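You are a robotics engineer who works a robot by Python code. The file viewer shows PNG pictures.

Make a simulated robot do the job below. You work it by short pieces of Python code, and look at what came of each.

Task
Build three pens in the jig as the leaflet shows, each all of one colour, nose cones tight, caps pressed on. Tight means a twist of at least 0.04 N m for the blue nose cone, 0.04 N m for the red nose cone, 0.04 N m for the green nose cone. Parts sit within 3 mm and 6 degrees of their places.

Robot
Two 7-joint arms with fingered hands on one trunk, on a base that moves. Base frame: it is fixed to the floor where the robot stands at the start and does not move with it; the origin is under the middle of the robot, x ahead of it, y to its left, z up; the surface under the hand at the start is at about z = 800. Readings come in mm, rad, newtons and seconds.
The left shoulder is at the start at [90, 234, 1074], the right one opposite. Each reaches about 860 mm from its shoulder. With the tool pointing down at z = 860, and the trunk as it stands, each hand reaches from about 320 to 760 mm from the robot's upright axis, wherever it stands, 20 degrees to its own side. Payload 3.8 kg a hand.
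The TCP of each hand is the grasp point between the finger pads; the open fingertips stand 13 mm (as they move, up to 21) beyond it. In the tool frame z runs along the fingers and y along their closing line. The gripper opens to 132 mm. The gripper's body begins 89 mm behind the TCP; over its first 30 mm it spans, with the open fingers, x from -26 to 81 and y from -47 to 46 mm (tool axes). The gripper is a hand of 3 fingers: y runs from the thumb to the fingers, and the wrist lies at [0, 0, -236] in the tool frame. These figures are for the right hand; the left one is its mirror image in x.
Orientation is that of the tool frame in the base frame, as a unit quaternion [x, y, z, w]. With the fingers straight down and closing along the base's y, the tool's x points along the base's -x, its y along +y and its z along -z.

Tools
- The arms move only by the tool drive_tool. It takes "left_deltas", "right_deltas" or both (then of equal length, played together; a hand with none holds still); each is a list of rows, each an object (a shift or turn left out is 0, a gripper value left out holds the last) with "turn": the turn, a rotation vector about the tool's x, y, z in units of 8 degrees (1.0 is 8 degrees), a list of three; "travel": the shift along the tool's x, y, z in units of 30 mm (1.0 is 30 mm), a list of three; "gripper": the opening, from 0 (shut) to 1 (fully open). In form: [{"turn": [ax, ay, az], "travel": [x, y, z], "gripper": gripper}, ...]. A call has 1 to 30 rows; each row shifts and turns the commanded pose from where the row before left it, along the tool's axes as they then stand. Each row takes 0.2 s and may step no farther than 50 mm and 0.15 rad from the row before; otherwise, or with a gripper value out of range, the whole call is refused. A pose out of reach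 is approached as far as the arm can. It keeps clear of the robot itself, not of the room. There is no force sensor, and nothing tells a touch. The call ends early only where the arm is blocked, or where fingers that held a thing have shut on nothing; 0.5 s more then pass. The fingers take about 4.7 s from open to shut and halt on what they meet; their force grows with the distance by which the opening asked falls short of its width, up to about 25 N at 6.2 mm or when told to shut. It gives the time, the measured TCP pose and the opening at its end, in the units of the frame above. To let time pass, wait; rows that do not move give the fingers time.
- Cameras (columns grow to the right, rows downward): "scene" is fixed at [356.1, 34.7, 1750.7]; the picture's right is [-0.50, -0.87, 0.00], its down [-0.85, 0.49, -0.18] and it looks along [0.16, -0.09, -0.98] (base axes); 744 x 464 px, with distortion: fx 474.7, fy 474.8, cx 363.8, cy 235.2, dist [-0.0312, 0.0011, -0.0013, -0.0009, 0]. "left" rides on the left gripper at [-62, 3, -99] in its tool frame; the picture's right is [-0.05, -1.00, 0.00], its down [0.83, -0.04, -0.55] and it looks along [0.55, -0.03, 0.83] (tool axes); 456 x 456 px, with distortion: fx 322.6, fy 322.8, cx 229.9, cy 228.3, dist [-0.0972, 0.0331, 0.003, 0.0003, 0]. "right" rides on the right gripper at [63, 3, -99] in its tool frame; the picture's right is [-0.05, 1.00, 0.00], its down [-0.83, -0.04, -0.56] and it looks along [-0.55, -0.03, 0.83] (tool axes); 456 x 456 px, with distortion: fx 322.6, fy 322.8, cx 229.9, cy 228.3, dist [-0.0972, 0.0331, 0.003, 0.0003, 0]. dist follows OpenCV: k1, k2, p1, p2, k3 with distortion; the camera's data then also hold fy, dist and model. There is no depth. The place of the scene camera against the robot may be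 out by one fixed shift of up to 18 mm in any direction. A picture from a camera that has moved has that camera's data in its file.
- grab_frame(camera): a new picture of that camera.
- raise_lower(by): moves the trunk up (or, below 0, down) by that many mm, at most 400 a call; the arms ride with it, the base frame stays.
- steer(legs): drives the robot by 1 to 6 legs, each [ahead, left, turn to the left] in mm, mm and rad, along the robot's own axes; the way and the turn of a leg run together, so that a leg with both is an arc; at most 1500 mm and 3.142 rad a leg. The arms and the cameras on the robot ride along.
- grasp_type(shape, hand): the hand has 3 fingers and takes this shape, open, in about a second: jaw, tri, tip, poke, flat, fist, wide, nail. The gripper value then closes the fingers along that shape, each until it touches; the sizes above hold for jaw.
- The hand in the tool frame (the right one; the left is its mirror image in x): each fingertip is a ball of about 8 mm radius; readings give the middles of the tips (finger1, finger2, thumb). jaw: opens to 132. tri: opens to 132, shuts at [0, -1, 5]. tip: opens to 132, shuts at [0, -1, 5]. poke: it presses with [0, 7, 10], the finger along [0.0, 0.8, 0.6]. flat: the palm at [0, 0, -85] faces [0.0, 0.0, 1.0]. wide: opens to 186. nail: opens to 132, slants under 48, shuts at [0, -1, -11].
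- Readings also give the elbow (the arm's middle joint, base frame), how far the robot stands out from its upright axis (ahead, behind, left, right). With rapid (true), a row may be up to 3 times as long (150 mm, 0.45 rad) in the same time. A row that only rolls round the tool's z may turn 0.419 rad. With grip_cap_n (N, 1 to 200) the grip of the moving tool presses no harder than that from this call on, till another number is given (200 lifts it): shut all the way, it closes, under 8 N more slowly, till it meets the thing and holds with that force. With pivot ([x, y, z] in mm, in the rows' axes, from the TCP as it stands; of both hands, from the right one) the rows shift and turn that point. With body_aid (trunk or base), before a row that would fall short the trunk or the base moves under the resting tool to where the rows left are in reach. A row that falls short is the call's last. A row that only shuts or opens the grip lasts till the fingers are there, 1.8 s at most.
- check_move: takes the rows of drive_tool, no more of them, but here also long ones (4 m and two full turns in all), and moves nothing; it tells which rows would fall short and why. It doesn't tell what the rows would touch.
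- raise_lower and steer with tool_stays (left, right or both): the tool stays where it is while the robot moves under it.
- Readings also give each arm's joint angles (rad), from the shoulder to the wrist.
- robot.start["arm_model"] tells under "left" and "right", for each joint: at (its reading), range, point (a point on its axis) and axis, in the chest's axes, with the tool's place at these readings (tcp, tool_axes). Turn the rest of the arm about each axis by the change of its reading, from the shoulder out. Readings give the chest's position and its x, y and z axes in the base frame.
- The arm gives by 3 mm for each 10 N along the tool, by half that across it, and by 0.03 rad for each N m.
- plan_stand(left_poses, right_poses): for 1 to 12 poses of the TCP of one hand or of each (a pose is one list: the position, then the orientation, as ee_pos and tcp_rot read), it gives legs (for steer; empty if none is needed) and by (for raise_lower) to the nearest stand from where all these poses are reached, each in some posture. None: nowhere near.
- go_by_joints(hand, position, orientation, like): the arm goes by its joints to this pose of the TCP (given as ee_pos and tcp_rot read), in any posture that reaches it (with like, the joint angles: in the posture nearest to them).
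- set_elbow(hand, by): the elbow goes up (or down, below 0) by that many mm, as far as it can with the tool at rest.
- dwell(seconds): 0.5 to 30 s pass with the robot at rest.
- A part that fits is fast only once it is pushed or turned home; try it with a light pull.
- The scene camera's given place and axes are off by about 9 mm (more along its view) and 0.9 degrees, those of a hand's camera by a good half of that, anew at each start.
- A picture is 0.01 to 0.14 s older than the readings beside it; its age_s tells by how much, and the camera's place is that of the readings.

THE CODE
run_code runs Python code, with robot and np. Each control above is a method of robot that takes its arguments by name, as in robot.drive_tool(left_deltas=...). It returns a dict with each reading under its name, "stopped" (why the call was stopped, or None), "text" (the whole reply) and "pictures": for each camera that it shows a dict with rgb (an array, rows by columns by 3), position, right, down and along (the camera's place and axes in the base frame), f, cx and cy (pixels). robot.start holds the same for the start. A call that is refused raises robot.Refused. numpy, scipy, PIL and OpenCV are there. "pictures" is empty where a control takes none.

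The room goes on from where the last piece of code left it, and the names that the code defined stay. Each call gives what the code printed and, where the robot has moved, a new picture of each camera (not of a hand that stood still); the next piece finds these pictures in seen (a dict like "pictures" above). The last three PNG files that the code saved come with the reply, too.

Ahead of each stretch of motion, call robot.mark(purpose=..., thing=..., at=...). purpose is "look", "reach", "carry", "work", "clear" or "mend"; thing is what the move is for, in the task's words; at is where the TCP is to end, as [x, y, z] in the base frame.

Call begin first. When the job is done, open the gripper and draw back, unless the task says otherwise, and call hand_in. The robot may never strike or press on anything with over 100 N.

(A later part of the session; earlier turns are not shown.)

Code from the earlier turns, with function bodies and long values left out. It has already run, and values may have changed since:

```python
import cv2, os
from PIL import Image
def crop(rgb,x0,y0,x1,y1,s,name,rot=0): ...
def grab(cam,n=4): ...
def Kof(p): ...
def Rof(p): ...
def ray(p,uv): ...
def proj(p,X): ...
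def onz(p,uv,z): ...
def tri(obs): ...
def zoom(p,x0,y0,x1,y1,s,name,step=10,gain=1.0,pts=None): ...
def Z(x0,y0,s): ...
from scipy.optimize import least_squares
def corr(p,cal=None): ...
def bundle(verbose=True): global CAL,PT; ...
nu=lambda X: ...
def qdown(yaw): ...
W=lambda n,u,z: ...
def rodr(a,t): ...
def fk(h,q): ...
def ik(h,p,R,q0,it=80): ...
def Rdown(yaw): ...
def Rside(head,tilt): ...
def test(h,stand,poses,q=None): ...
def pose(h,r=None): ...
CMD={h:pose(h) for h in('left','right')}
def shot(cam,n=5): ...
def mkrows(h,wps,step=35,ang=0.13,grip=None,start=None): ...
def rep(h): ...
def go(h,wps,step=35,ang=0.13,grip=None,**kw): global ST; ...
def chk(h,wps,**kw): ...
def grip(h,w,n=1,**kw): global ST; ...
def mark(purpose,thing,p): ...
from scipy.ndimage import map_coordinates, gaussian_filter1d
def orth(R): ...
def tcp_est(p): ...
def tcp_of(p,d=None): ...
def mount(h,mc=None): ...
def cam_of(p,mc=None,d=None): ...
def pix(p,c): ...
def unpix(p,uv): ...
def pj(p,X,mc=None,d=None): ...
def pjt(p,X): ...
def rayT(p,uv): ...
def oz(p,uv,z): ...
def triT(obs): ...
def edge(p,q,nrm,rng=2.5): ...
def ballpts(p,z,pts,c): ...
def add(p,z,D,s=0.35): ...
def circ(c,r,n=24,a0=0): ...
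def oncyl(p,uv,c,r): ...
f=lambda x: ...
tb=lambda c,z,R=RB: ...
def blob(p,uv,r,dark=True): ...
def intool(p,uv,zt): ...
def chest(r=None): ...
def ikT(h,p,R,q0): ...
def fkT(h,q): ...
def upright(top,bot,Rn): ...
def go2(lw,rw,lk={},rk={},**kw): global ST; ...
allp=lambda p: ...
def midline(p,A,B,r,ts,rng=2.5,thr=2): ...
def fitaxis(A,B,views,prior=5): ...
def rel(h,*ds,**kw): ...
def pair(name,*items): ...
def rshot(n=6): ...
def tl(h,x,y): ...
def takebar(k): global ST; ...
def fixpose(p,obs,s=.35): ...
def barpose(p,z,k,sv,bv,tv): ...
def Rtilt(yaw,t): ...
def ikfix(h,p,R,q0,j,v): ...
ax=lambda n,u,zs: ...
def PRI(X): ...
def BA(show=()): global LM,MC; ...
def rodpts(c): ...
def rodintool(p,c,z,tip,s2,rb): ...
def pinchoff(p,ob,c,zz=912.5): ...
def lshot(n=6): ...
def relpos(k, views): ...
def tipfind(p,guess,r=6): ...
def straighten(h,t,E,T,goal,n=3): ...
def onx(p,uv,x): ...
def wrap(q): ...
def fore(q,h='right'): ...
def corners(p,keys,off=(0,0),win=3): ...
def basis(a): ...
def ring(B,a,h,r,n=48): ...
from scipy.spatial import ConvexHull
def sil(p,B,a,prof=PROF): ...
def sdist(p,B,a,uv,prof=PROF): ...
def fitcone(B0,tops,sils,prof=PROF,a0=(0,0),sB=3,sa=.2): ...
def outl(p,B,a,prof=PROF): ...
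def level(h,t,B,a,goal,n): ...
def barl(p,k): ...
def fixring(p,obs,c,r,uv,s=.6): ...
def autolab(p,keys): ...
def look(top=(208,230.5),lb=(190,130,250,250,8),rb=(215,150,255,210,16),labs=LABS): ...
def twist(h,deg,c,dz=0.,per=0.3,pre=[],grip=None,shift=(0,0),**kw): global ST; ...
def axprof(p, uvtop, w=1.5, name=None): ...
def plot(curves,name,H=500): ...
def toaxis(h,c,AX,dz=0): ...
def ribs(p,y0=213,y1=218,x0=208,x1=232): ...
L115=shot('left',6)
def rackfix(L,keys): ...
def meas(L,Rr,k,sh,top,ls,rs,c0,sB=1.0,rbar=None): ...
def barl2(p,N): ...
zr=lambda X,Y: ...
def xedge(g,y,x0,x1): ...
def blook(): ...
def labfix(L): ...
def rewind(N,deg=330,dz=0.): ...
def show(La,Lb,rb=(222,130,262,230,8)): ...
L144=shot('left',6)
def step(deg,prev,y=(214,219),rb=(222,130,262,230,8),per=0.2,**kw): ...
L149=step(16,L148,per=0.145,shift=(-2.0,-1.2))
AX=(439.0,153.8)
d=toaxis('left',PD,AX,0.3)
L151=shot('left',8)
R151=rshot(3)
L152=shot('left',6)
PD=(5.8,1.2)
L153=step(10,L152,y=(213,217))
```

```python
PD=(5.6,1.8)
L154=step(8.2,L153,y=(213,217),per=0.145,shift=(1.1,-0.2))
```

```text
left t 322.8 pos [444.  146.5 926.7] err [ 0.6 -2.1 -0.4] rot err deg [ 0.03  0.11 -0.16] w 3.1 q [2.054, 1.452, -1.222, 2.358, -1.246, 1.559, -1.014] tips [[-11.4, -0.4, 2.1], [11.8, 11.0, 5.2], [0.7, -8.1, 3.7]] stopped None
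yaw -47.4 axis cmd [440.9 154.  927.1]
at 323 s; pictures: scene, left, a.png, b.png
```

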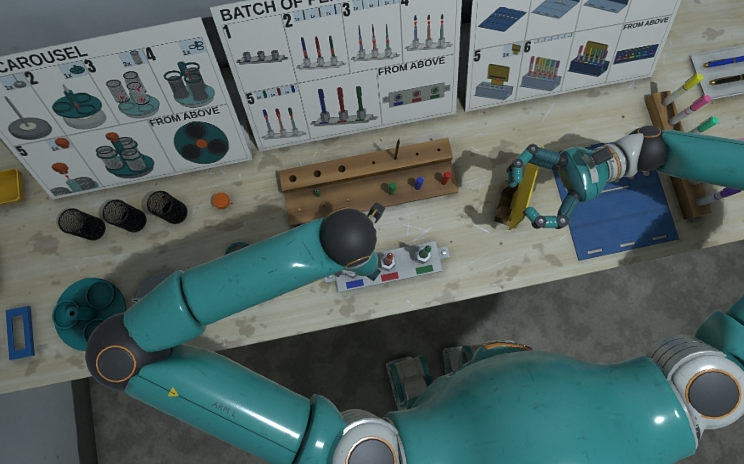

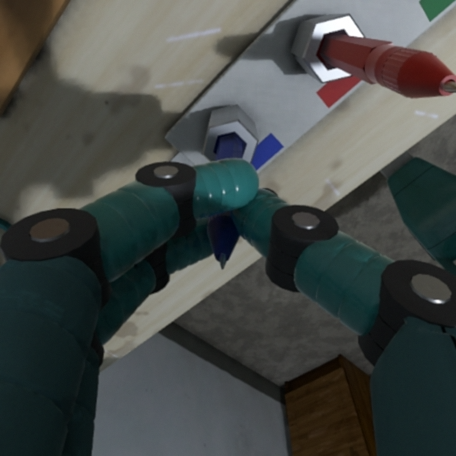

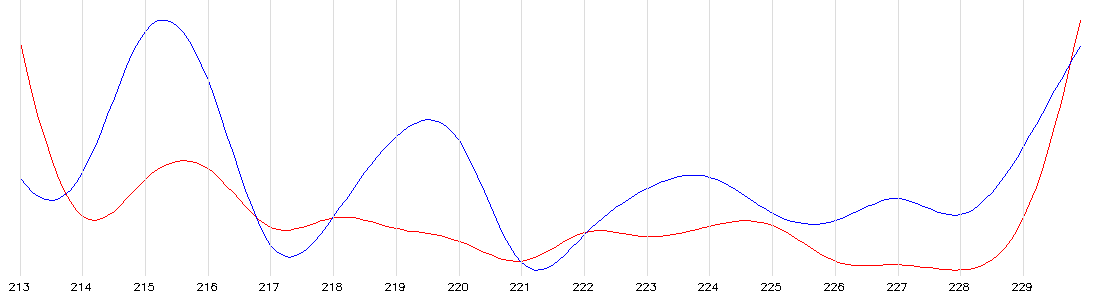

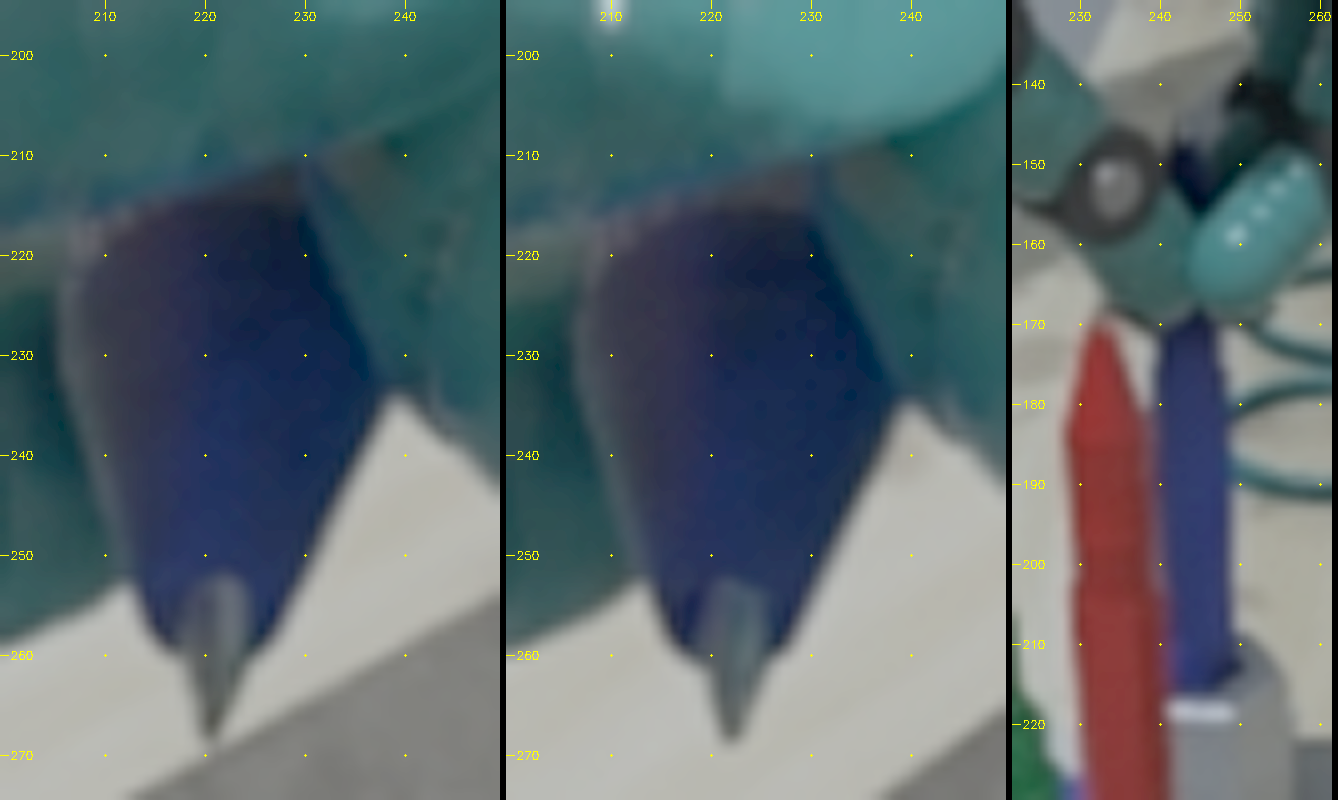

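```python
L155=step(8.2,L154,y=(212.5,215.5),per=0.145,shift=(0.6,-0.3))
L155=shot('left',12)
grip('left',16,1)
L156=shot('left',10)
pair('c.png',(L151,205,170,250,230,12,{'gain':2.0}),(L156,210,175,255,235,12,{'gain':2.0}))
```

```text
left t 323.5 pos [442.6 145.1 924.7] err [-0.5 -2.9 -2.4] rot err deg [0.07 0.22 0.22] w 3.1 q [2.065, 1.452, -1.237, 2.36, -1.244, 1.553, -1.15] tips [[-11.4, -0.4, 2.1], [11.8, 11.0, 5.2], [0.7, -8.1, 3.7]] stopped None
yaw -55.6 axis cmd [441.5 153.7 927.1]
left t 324.7 pos [443.5 146.1 924.8] err [ 0.3 -2.  -2.3] rot err deg [-0.07  0.14  0.22] w 16.5 q [2.065, 1.45, -1.237, 2.358, -1.246, 1.553, -1.152] tips [[-12.0, 14.8, 4.7], [12.1, 15.6, 5.6], [0.1, -16.2, 3.9]] stopped None
at 325 s; pictures: scene, left, a.png, b.png, c.png
```

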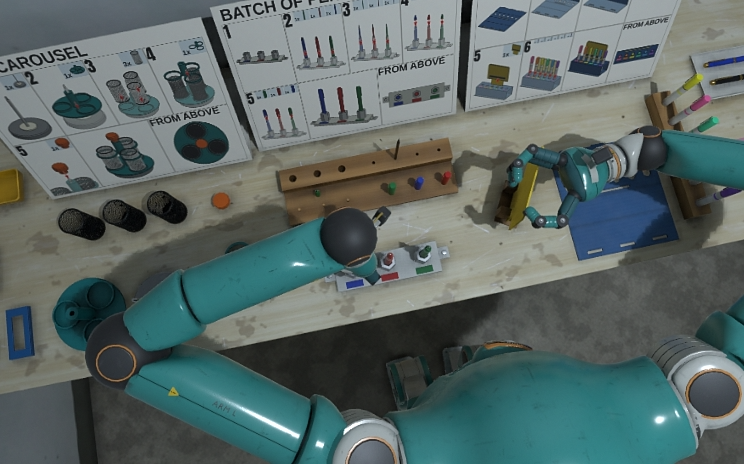

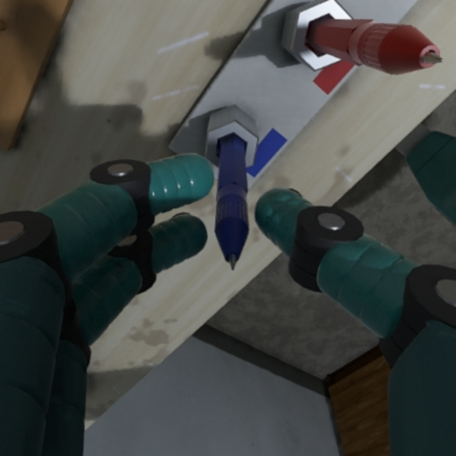

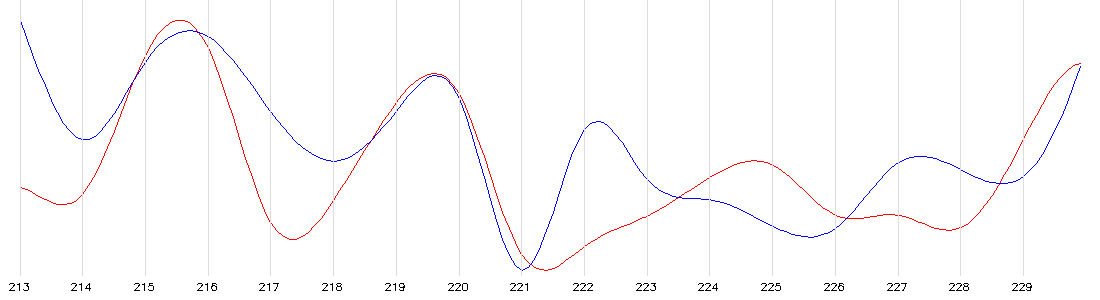

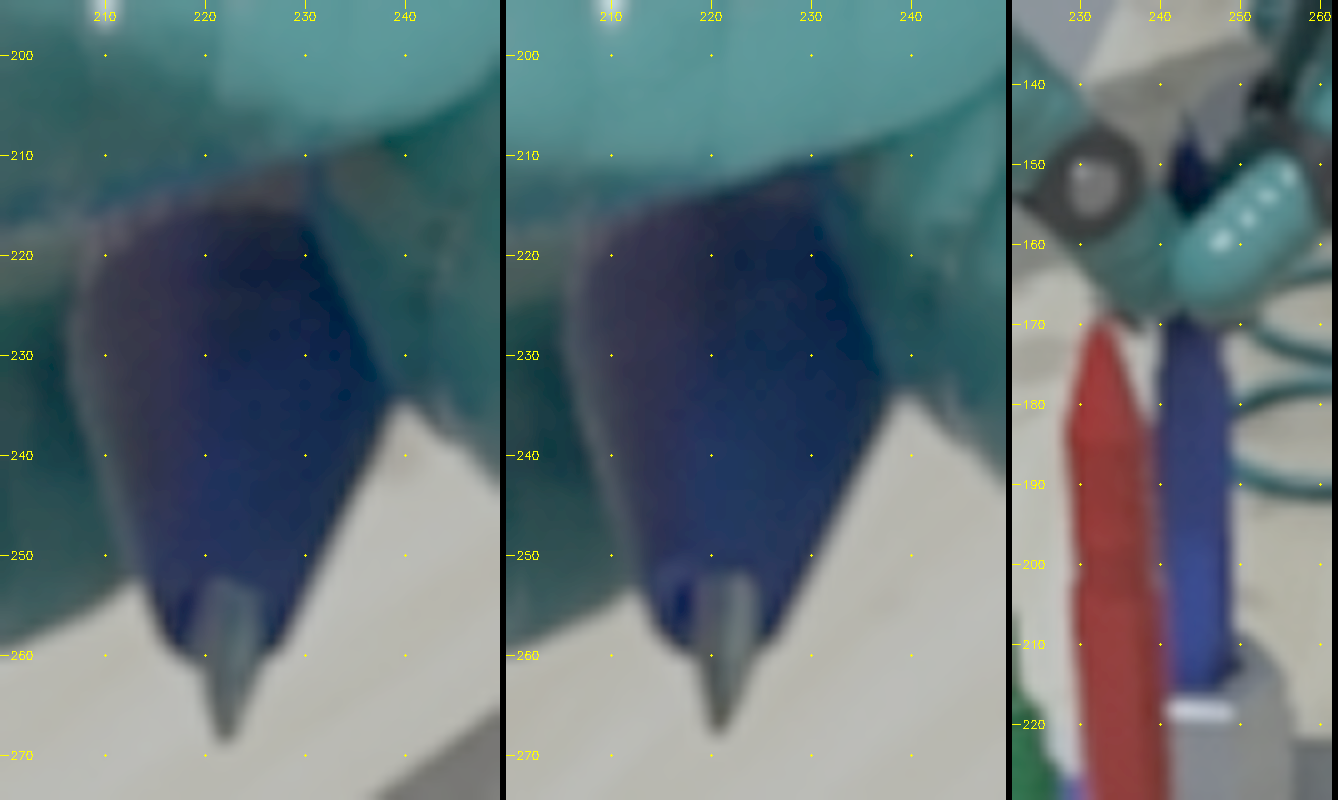

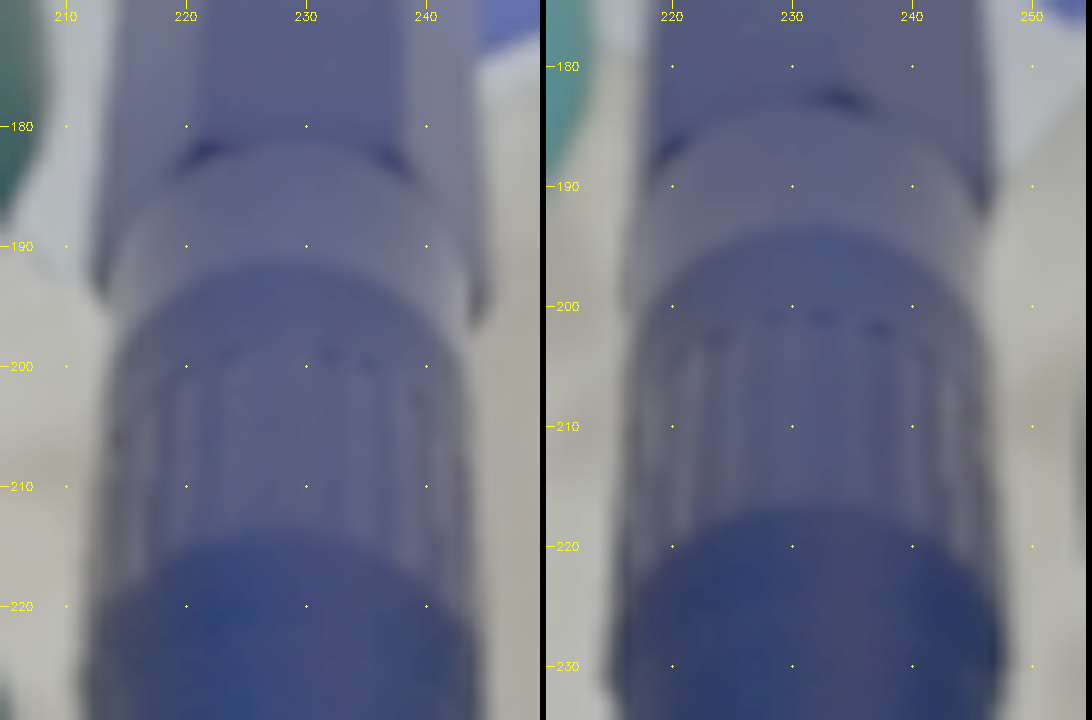

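```python
def axis_in_tool(p,top,sil_pts,ztop):
    # upright pen, in tool coordinates; ztop = tool z of the cone top
    def f(x):
        Q=np.vstack([pjt(p,circ([x[0],x[1],ztop+24-h],r,48)) for h,r in [(-11,5.45),(11.5,5.4),(24,2.35)]]);H=ConvexHull(Q)
        return np.r_[(pjt(p,[x[0],x[1],ztop])[0]-top)/.5,(np.array(sil_pts)@H.equations[:,:2].T+H.equations[:,2]).max(1)/.2]
    return least_squares(f,intool(p,top,ztop)[:2]).x
def unwrap(p,top,ztop=-13.):
    c=intool(p,top,ztop);pts=[]
    for h in np.arange(-8,10,2.):
        for s in (1,-1):
            q=pjt(p,[c[0],c[1]+5.4*s,ztop+24-h])[0];pts.append(edge(p,q,np.array([1.,0]),2)[0])
    x=axis_in_tool(p,top,pts,ztop);an=np.arange(-70,70,.2);hs=np.arange(-20,13,.1);A,Hh=np.meshgrid(np.radians(an),hs)
    r=np.where(Hh<-13,6.1,5.4);X=np.stack([x[0]-r*np.cos(A),x[1]-r*np.sin(A),ztop+24-Hh],-1).reshape(-1,3);Q=pjt(p,X)
    im=np.stack([map_coordinates(p['rgb'][...,k].astype(float),[Q[:,1],Q[:,0]],order=3).reshape(A.shape) for k in range(3)],-1)
    return an,hs,im
def ribphase(p,top,ch=(0,1),N=None):
    an,hs,im=unwrap(p,top);g=im[...,list(ch)].mean(2);v=g[(hs>2)&(hs<8)].mean(0);v=v-gaussian_filter1d(v,40);m=abs(an)<55
    best=[(abs(np.sum(v[m]*np.exp(1j*n*np.radians(an[m])))),n) for n in range(14,31)]
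    g2=g-gaussian_filter1d(g,60,axis=1);return an,v,sorted(best)[::-1][:3],np.clip(128+g2*14,0,255).astype(np.uint8)
o=[ribphase(L151,(227.6,254.3)),ribphase(L156,(232.0,257.5))]
for q in o: print(q[2])
im=np.vstack([q[3] for q in o]);im=cv2.cvtColor(im,cv2.COLOR_GRAY2RGB)
for a_ in range(-60,61,10):
    X=int((a_+70)*5);cv2.line(im,(X,320),(X,340),(255,255,0),1);cv2.putText(im,str(a_),(X-10,355),0,.4,(255,255,0),1)
Image.fromarray(im).save('a.png')
```

```text
[(np.float64(534.4892566992331), 21), (np.float64(472.32473923927523), 22), (np.float64(389.6795184148193), 20)]
[(np.float64(692.736892642995), 21), (np.float64(595.0511216775847), 20), (np.float64(543.6508903858492), 22)]
at 325 s; pictures: a.png
```

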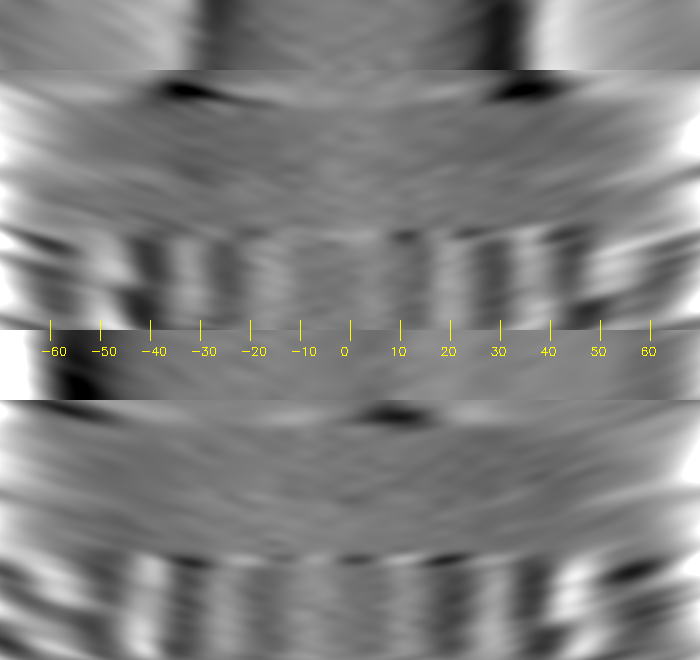

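```python
rel('left',(-0.4,-0.6,-0.3,1))
grip('left',0,1,grip_cap_n=14)
L157=shot('left',8)
PD=(6.2,1.1)
L158=step(9,L157,y=(213,218))
```

```text
left t 325.3 pos [443.7 144.5 924.6] err [ 0.9 -2.9 -2.2] rot err deg [-0.07  0.14  0.22] w 16.7 q [2.065, 1.449, -1.236, 2.358, -1.246, 1.553, -1.148] tips [[-12.0, 14.8, 4.7], [12.1, 15.6, 5.6], [-0.1, -16.5, 3.9]] stopped None
left t 326.8 pos [443.9 144.5 924.6] err [ 1.1 -3.  -2.2] rot err deg [0.04 0.11 0.06] w 2.7 q [2.065, 1.447, -1.237, 2.358, -1.246, 1.553, -1.148] tips [[-11.6, 1.4, 1.6], [12.4, 11.6, 6.4], [-0.2, -9.3, 3.2]] stopped None
left t 327.5 pos [443.2 144.4 924.9] err [ 1.4 -2.8 -1.9] rot err deg [ 0.15  0.06 -0.14] w 3.2 q [2.051, 1.445, -1.216, 2.361, -1.248, 1.562, -1.302] tips [[-12.2, 3.1, 2.4], [12.5, 10.1, 5.8], [0.0, -9.4, 3.7]] stopped None
yaw -64.6 axis cmd [440.2 153.2 926.8]
at 327 s; pictures: scene, left, a.png, b.png
```

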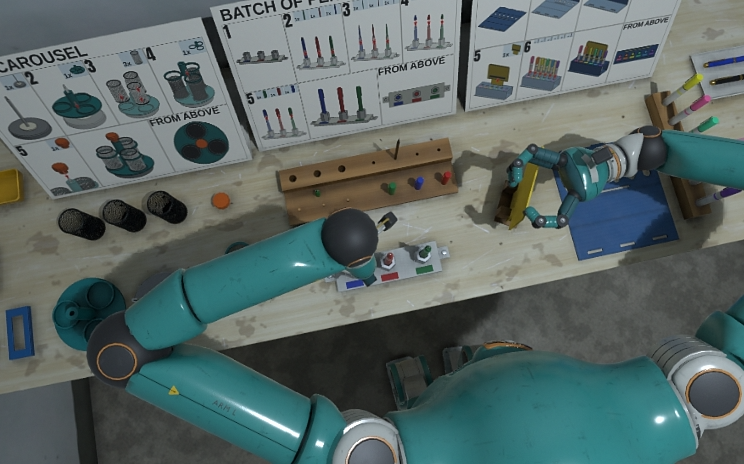

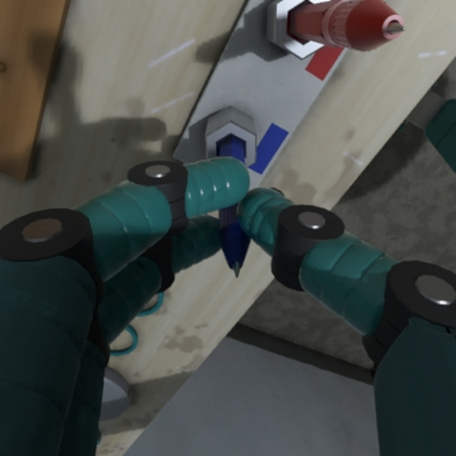

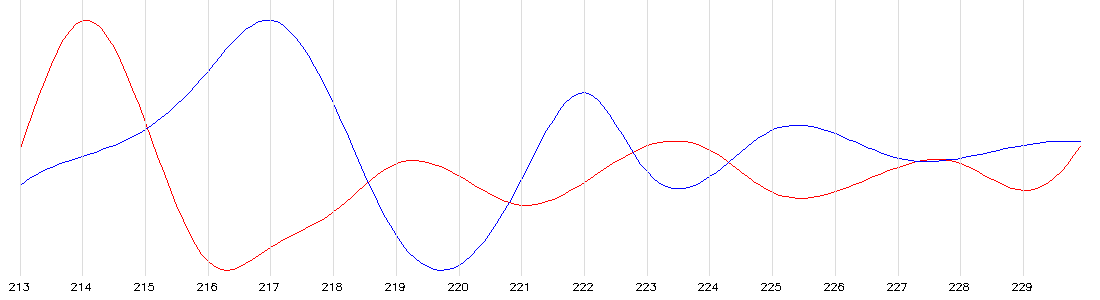

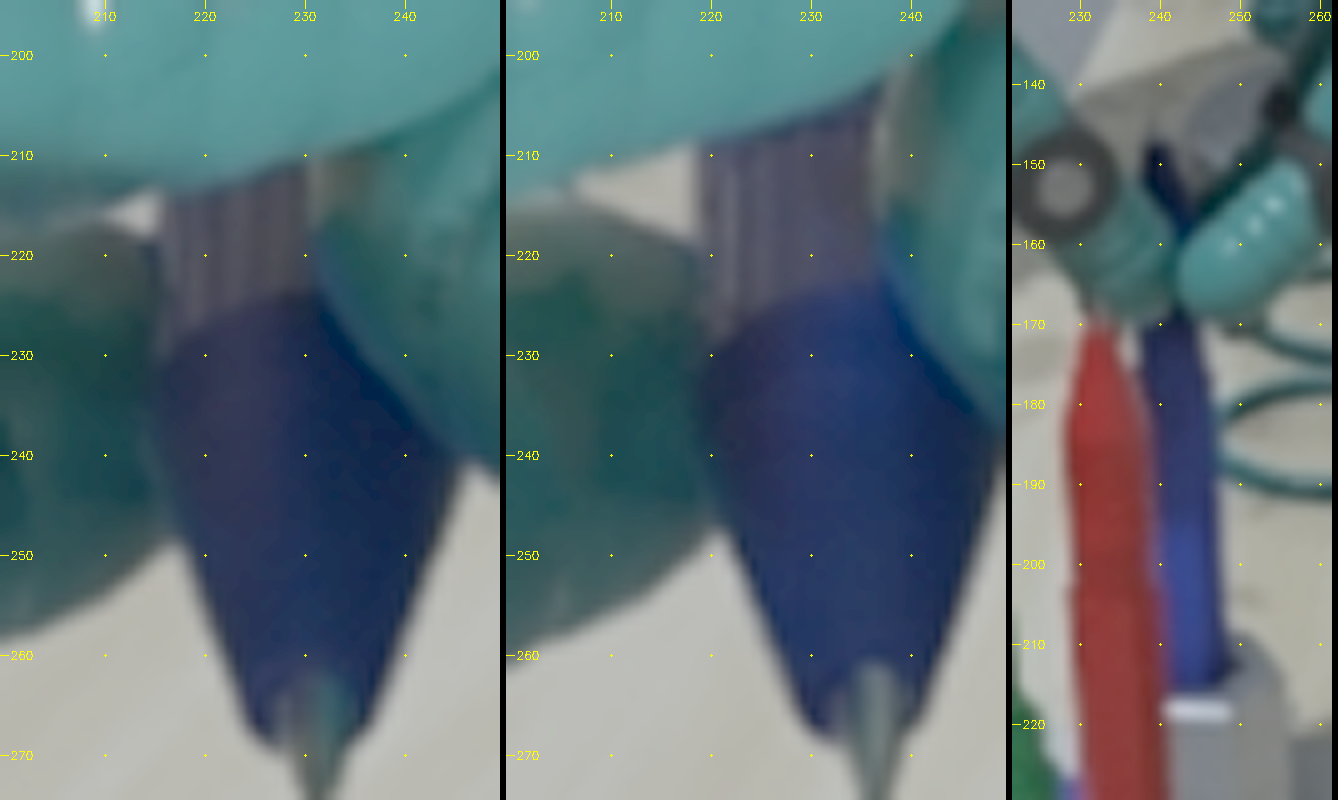

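```python
PD=(7.0,-0.5)
L159=step(9,L158,y=(212,220))
def ribang(p,top,ztop=-13.,hr=(5,10),ar=(-62,-5),ch=(0,1)):
    c=intool(p,top,ztop);an=np.arange(-70,10,.2);hs=np.arange(*hr,.2);A,Hh=np.meshgrid(np.radians(an),hs)
    Q=pjt(p,np.stack([c[0]-5.4*np.cos(A),c[1]-5.4*np.sin(A),ztop+24-Hh],-1).reshape(-1,3))
    v=map_coordinates(p['rgb'][...,list(ch)].astype(float).mean(2),[Q[:,1],Q[:,0]],order=3).reshape(A.shape).mean(0);return an,v-gaussian_filter1d(v,30)
```

```text
left t 328.1 pos [442.7 144.4 924.7] err [ 1.8 -2.3 -2.1] rot err deg [ 0.1  -0.05 -0.39] w 3.2 q [2.035, 1.44, -1.196, 2.363, -1.25, 1.569, -1.457] tips [[-12.2, 3.1, 2.4], [12.5, 10.1, 5.8], [0.0, -9.4, 3.7]] stopped None
yaw -73.6 axis cmd [438.4 153.3 926.8]
at 328 s; pictures: scene, left, a.png, b.png
```

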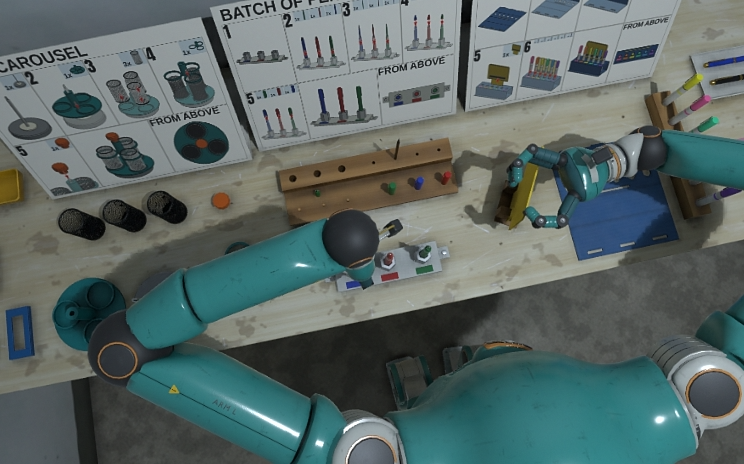

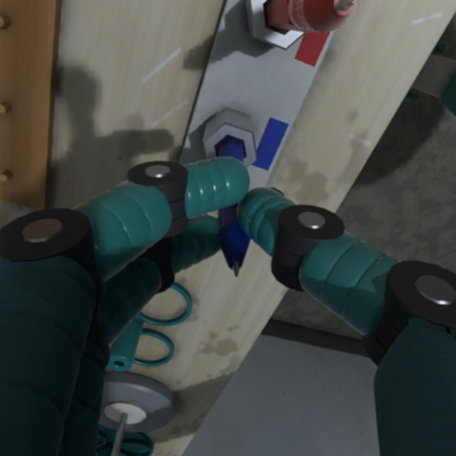

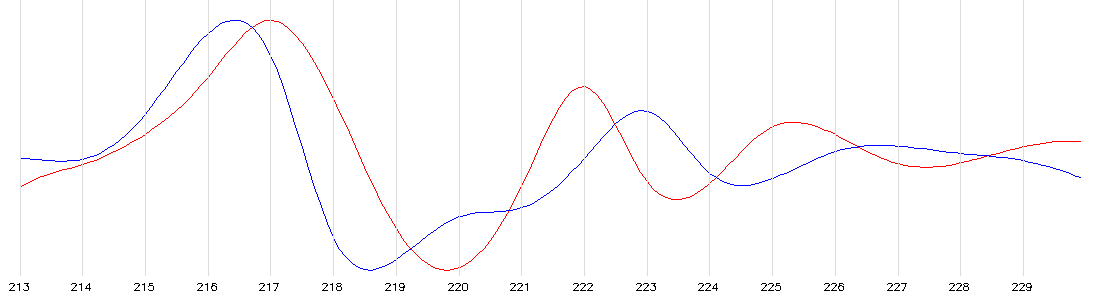

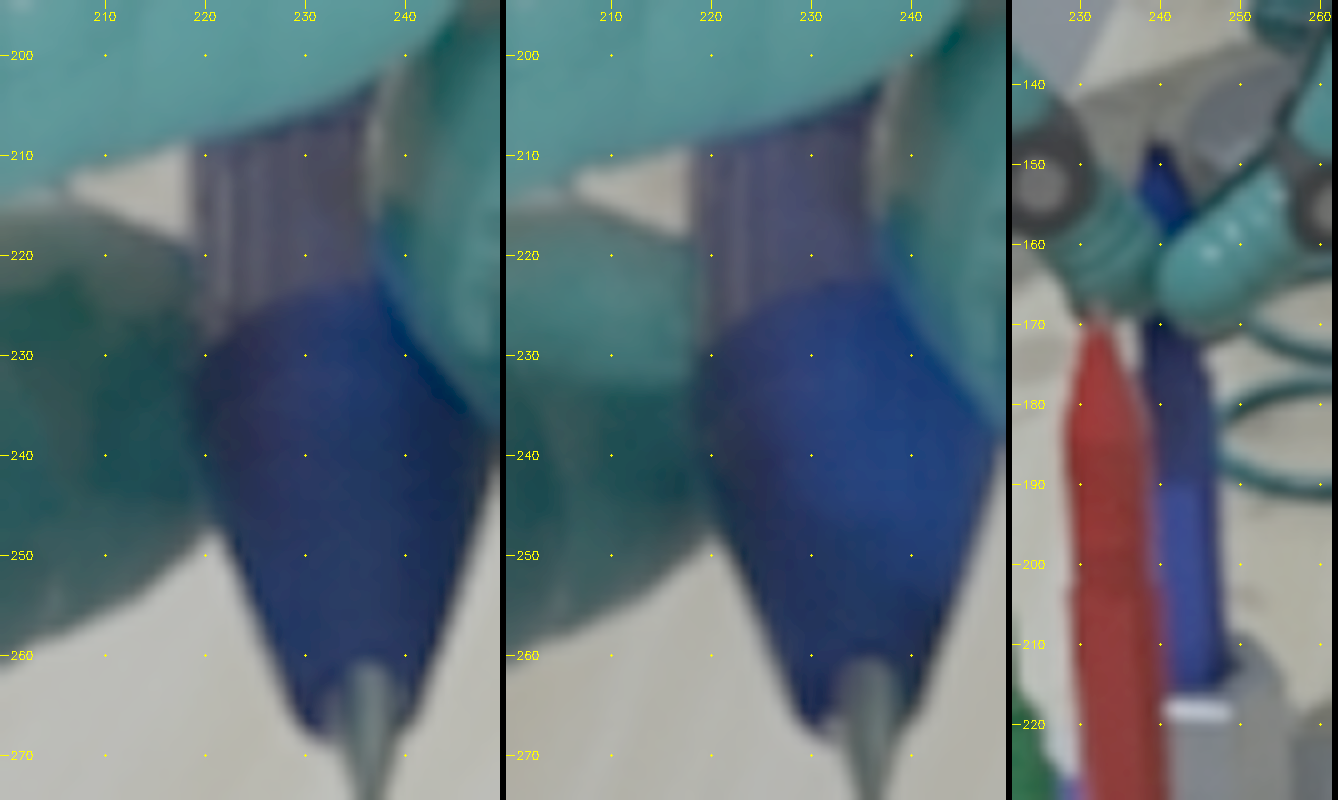

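```python
p0=CMD['left'][0].copy()
mark('clear','blue nose cone',p0+[0,0,42])
grip('left',16,1)
RC=Rdown(14);ERK=np.array([-0.6,-1.7,-1.6])
gG=LM['conG']-RC@np.array([-6.0,0.0,0]);gG[2]=823.6
go('left',[(p0+[0,0,42],None,{'n':2})])
mark('reach','green nose cone',gG)
wps=[((500,163,975),Rdown(-45),{'n':4}),((575,182,930),Rdown(-12),{'n':4}),((599,188,885),Rdown(3),{'n':2}),(gG-ERK+[0,0,28],RC,{'n':2})]
chk('left',wps,grip=16)
go('left',wps,grip=16)
L160=shot('left')
P=pj(L160,[LM[k] for k in ['conG','peg3','peg2','peg1']]);print(P.round(1))
t,R=rackfix(L160,['conG']);print(t,gG,R.T@(LM['conG']-t))
zoom(L160,0,0,456,456,2,'b.png',step=50,gain=1.5,pts=P)
```

```text
left t 329.3 pos [442.6 144.8 924.8] err [ 1.8 -1.8 -2. ] rot err deg [ 0.05  0.1  -0.22] w 17.2 q [2.035, 1.442, -1.196, 2.363, -1.25, 1.569, -1.456] tips [[-12.5, 15.1, 4.6], [11.4, 16.7, 4.7], [0.3, -17.2, 4.5]] stopped None
left t 330.2 pos [441.3 145.6 968.2] err [ 0.4 -1.  -0.6] rot err deg [-0.    0.   -0.22] w 17.3 q [2.133, 1.454, -1.166, 2.313, -1.136, 1.639, -1.48] tips [[-12.1, 16.1, 5.3], [11.4, 16.7, 4.7], [0.3, -17.2, 4.5]] stopped None
12 every row is in reach
left fingertips at the last pose, as now bent (base frame): [[644.0, -2.0, 846.0], [620.0, 0.0, 846.0], [629.0, -34.0, 847.0]]
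left t 333.1 pos [602.5 187.  850.8] err [ 0.3 -1.6 -2.4] rot err deg [-0.11 -0.03 -0.27] w 17.3 q [1.96, 1.286, -1.431, 1.785, -1.433, 1.442, -0.401] tips [[-12.1, 16.1, 5.3], [11.4, 16.7, 4.7], [0.3, -17.2, 4.5]] stopped None
[[231.5 179.9]
 [330.  241.5]
 [231.7 216. ]
 [122.5 188.5]]
[('conG', array([-2.5, -0.4]))]
pose fix [ 0.12 -0.84  0.05] res px 0.23
[602.9072504  186.41507543 851.29792402] [601.56568619 186.90021293 823.6       ] [-4.80592111  0.85640004 18.78235805]
at 333 s; pictures: scene, left, b.png
```

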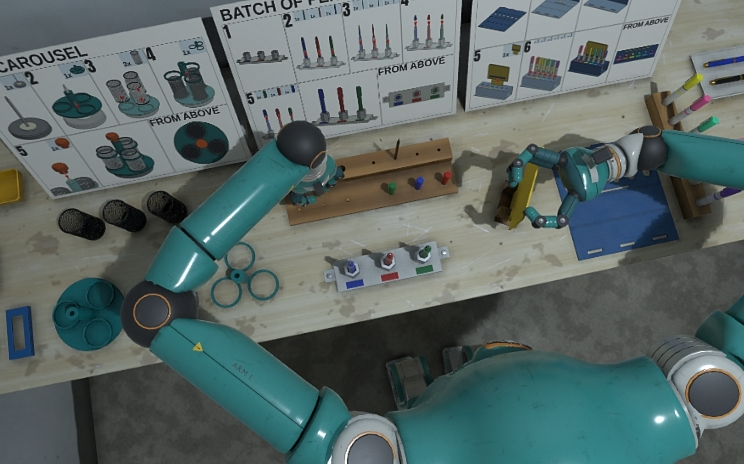

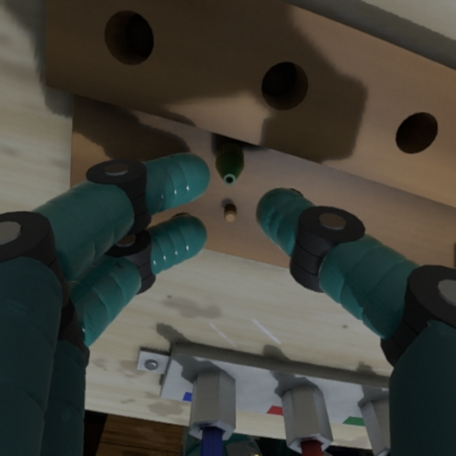

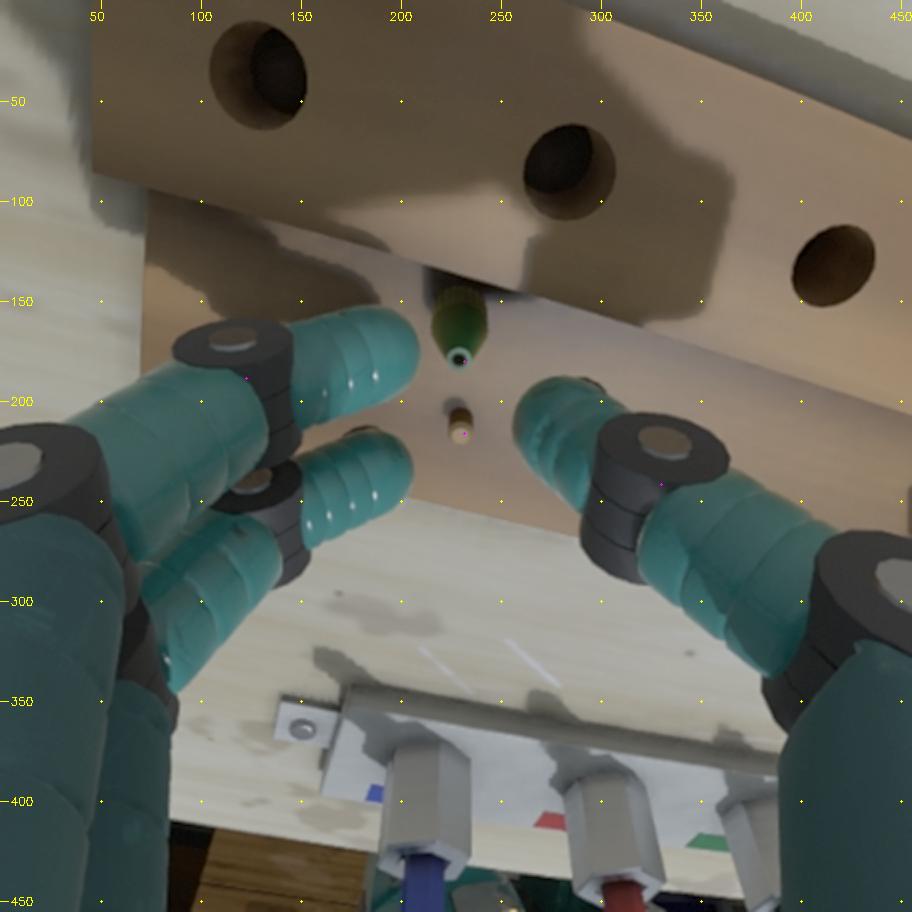

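```python
rel('left',(-1.1,0.4,-20,2),(0,0,-8.0,2))
L161=shot('left');t,R=rackfix(L161,['conG']);print(t,gG,R.T@(LM['conG']-t))
zoom(L161,120,110,350,290,4,'b.png',step=10,gain=1.8,pts=pj(L161,[LM['conG'],LM['peg2']]))
```

```text
left t 334.2 pos [600.5 186.5 823.1] err [-0.6 -2.5 -2.1] rot err deg [-0.11 -0.03 -0.27] w 17.3 q [1.909, 1.276, -1.443, 1.796, -1.477, 1.393, -0.389] tips [[-12.1, 16.1, 5.3], [11.4, 16.7, 4.7], [0.3, -17.2, 4.5]] stopped None
[('conG', array([ 0.4, -0.4]))]
pose fix [-0.11  0.07  0.05] res px 0.02
[599.90011489 186.63489077 822.94666846] [601.56568619 186.90021293 823.6       ] [-7.68265164 -0.12285986 -9.56711899]
at 334 s; pictures: scene, right, left, b.png
```

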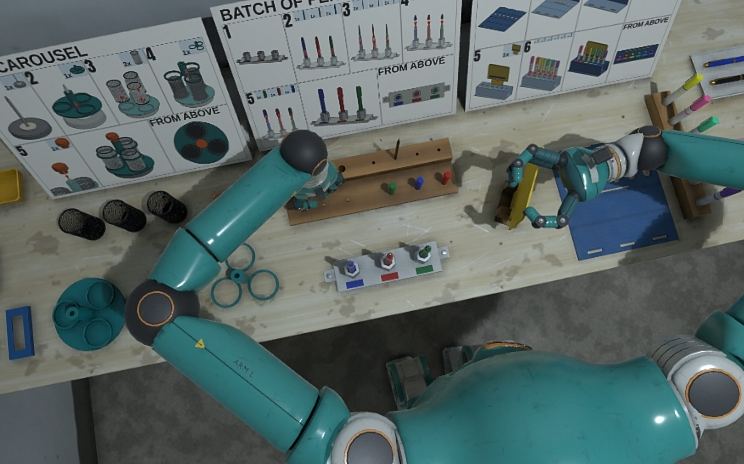

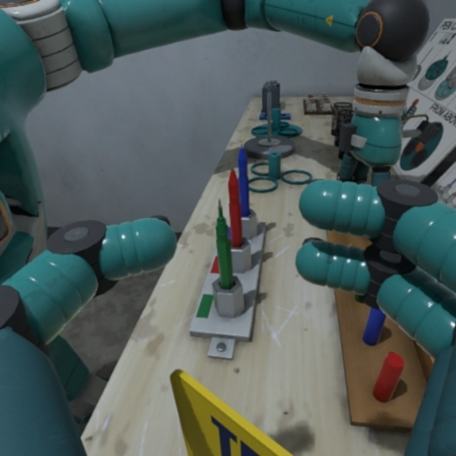

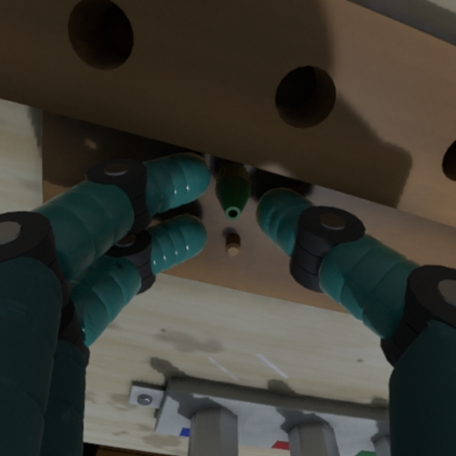

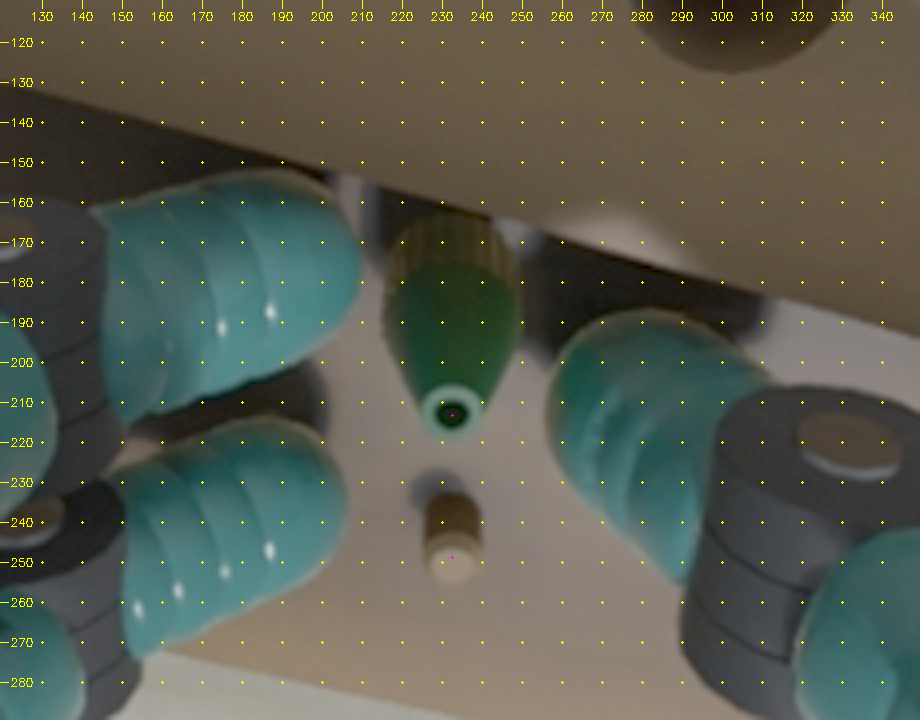

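```python
grip('left',0,1,grip_cap_n=2)
L162=shot('left',3);u0=blob(L162,(230,213),6);print(u0)
RS=Rdown(160)
goal=LM['topG']-RS@np.array([-8,0.2,0]);goal[2]=968
mark('carry','green nose cone',goal)
rel('left',(-0.5,0,6,1),(-3,0,14,1))
L163=shot('left',4);u1=blob(L163,u0,6);print(u1,intool(L163,u1,-9.5))
zoom(L163,170,130,290,240,7,'b.png',step=10,gain=1.8)
```

```text
left t 335.4 pos [601.  186.4 824.1] err [-0.1 -2.6 -1.1] rot err deg [-0.11 -0.03 -0.27] w 3.7 q [1.911, 1.276, -1.443, 1.796, -1.475, 1.395, -0.389] tips [[-12.0, 11.4, 5.7], [12.3, 5.5, 5.1], [0.4, -10.6, 3.9]] stopped None
[233.77352008 213.26678118]
left t 336.2 pos [596.6 187.3 842.2] err [-0.9 -1.7 -3. ] rot err deg [-0.11 -0.03 -0.27] w 4.8 q [1.936, 1.297, -1.424, 1.815, -1.45, 1.429, -0.384] tips [[-12.0, 11.4, 5.7], [12.6, 7.6, 4.1], [0.4, -10.6, 3.9]] stopped None
[231.15646605 212.39564604] [-7.90044533  0.26408191 -9.5       ]
at 336 s; pictures: scene, right, left, b.png
```

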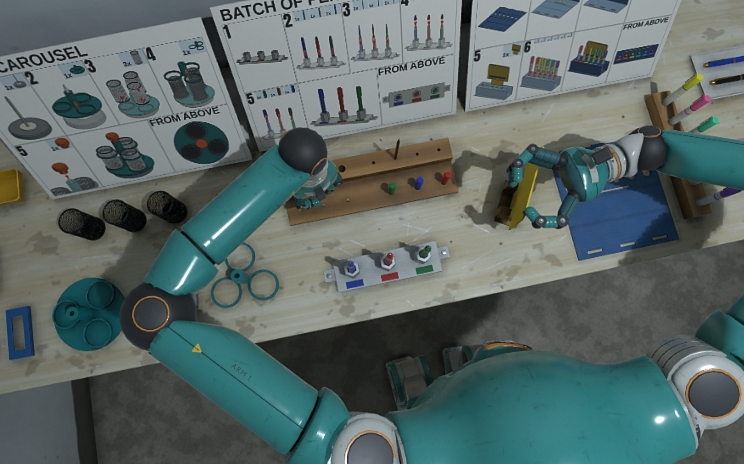

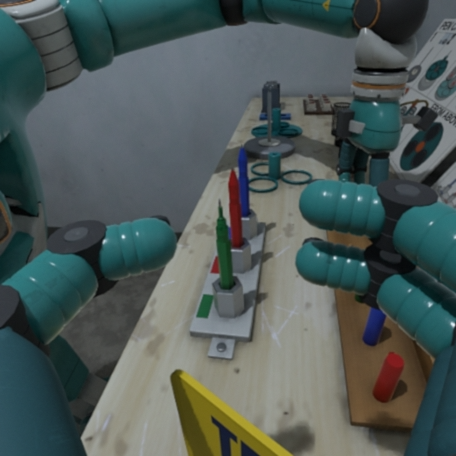

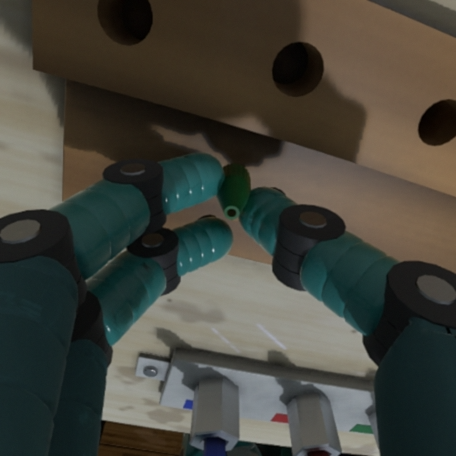

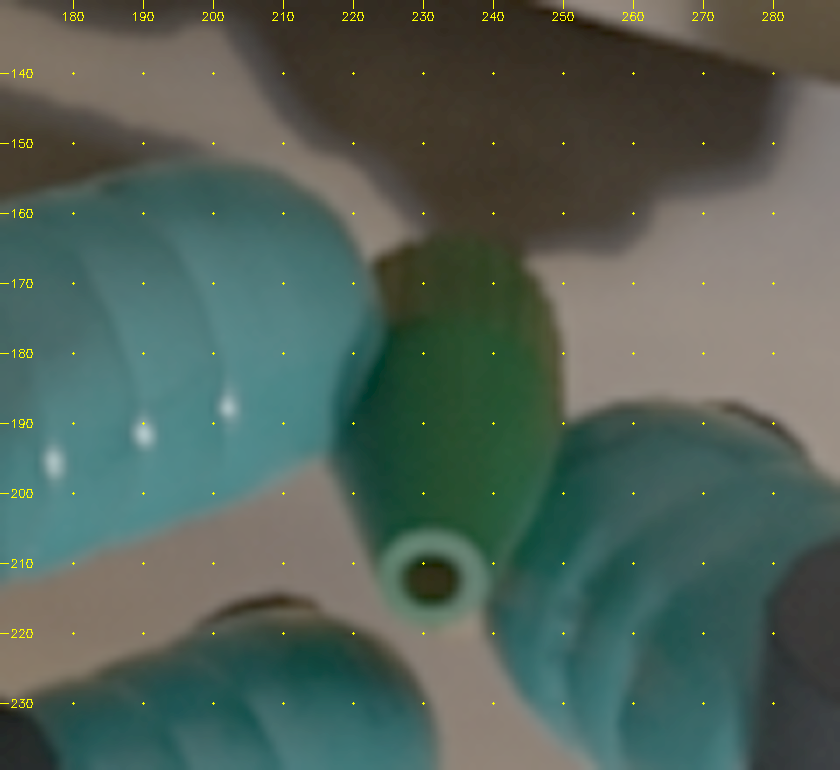

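```python
zl=Z(170,130,7);t,R=tcp_of(L163)
lsG=[zl(372,262),zl(410,238),zl(465,230),zl(520,255),zl(555,305),zl(565,400),zl(548,480),zl(500,570),zl(332,460),zl(365,540)]
B,a=fitcone(t+R@[-7.7,0,14.8],[(L163,u1)],[(L163,lsG)],sB=np.array([3,3,.4]))
print(R.T@(B-t),R.T@a)
RS=Rdown(162);cb=R.T@(B-t)
goal=LM['topG']-RS@cb;goal[2]=967;goal-=np.array([0.3,-2.6,-1.8])
wps=[((590,178,905),Rdown(36),{'n':3}),((560,135,952),Rdown(68),{'n':4}),((500,60,975),Rdown(115),{'n':6}),(goal,RS,{'n':6})]
chk('left',wps)
go('left',wps)
L164=shot('left',5);R164=rshot(4);labfix(L164)
pair('b.png',(L164,200,110,270,230,8,{'gain':2.0}),(R164,200,165,245,235,13,{'gain':1.6}))
```

```text
B [604.14 188.04 827.61] lean deg [-0.9  2.3] sd [0.18 0.12 0.38] [0.4 0.3] res 1.42
[-7.80822808 -0.76976715 14.91593415] [ 0.0054553   0.0406175  -0.99915988]
19 every row is in reach
left fingertips at the last pose, as now bent (base frame): [[409.0, -136.0, 962.0], [431.0, -148.0, 963.0], [432.0, -126.0, 963.0]]
left t 340.6 pos [444.8   6.7 967.7] err [-1.  -4.1 -1.1] rot err deg [-0.    0.11 -0.21] w 4.8 q [2.489, 1.014, -1.517, 2.126, -1.089, 1.414, 2.841] tips [[-12.0, 11.4, 5.7], [12.6, 7.6, 4.1], [0.4, -10.6, 3.9]] stopped None
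pose fix [ 0.53 -0.42  0.16] res px 0.52
at 341 s; pictures: scene, right, left, b.png
```

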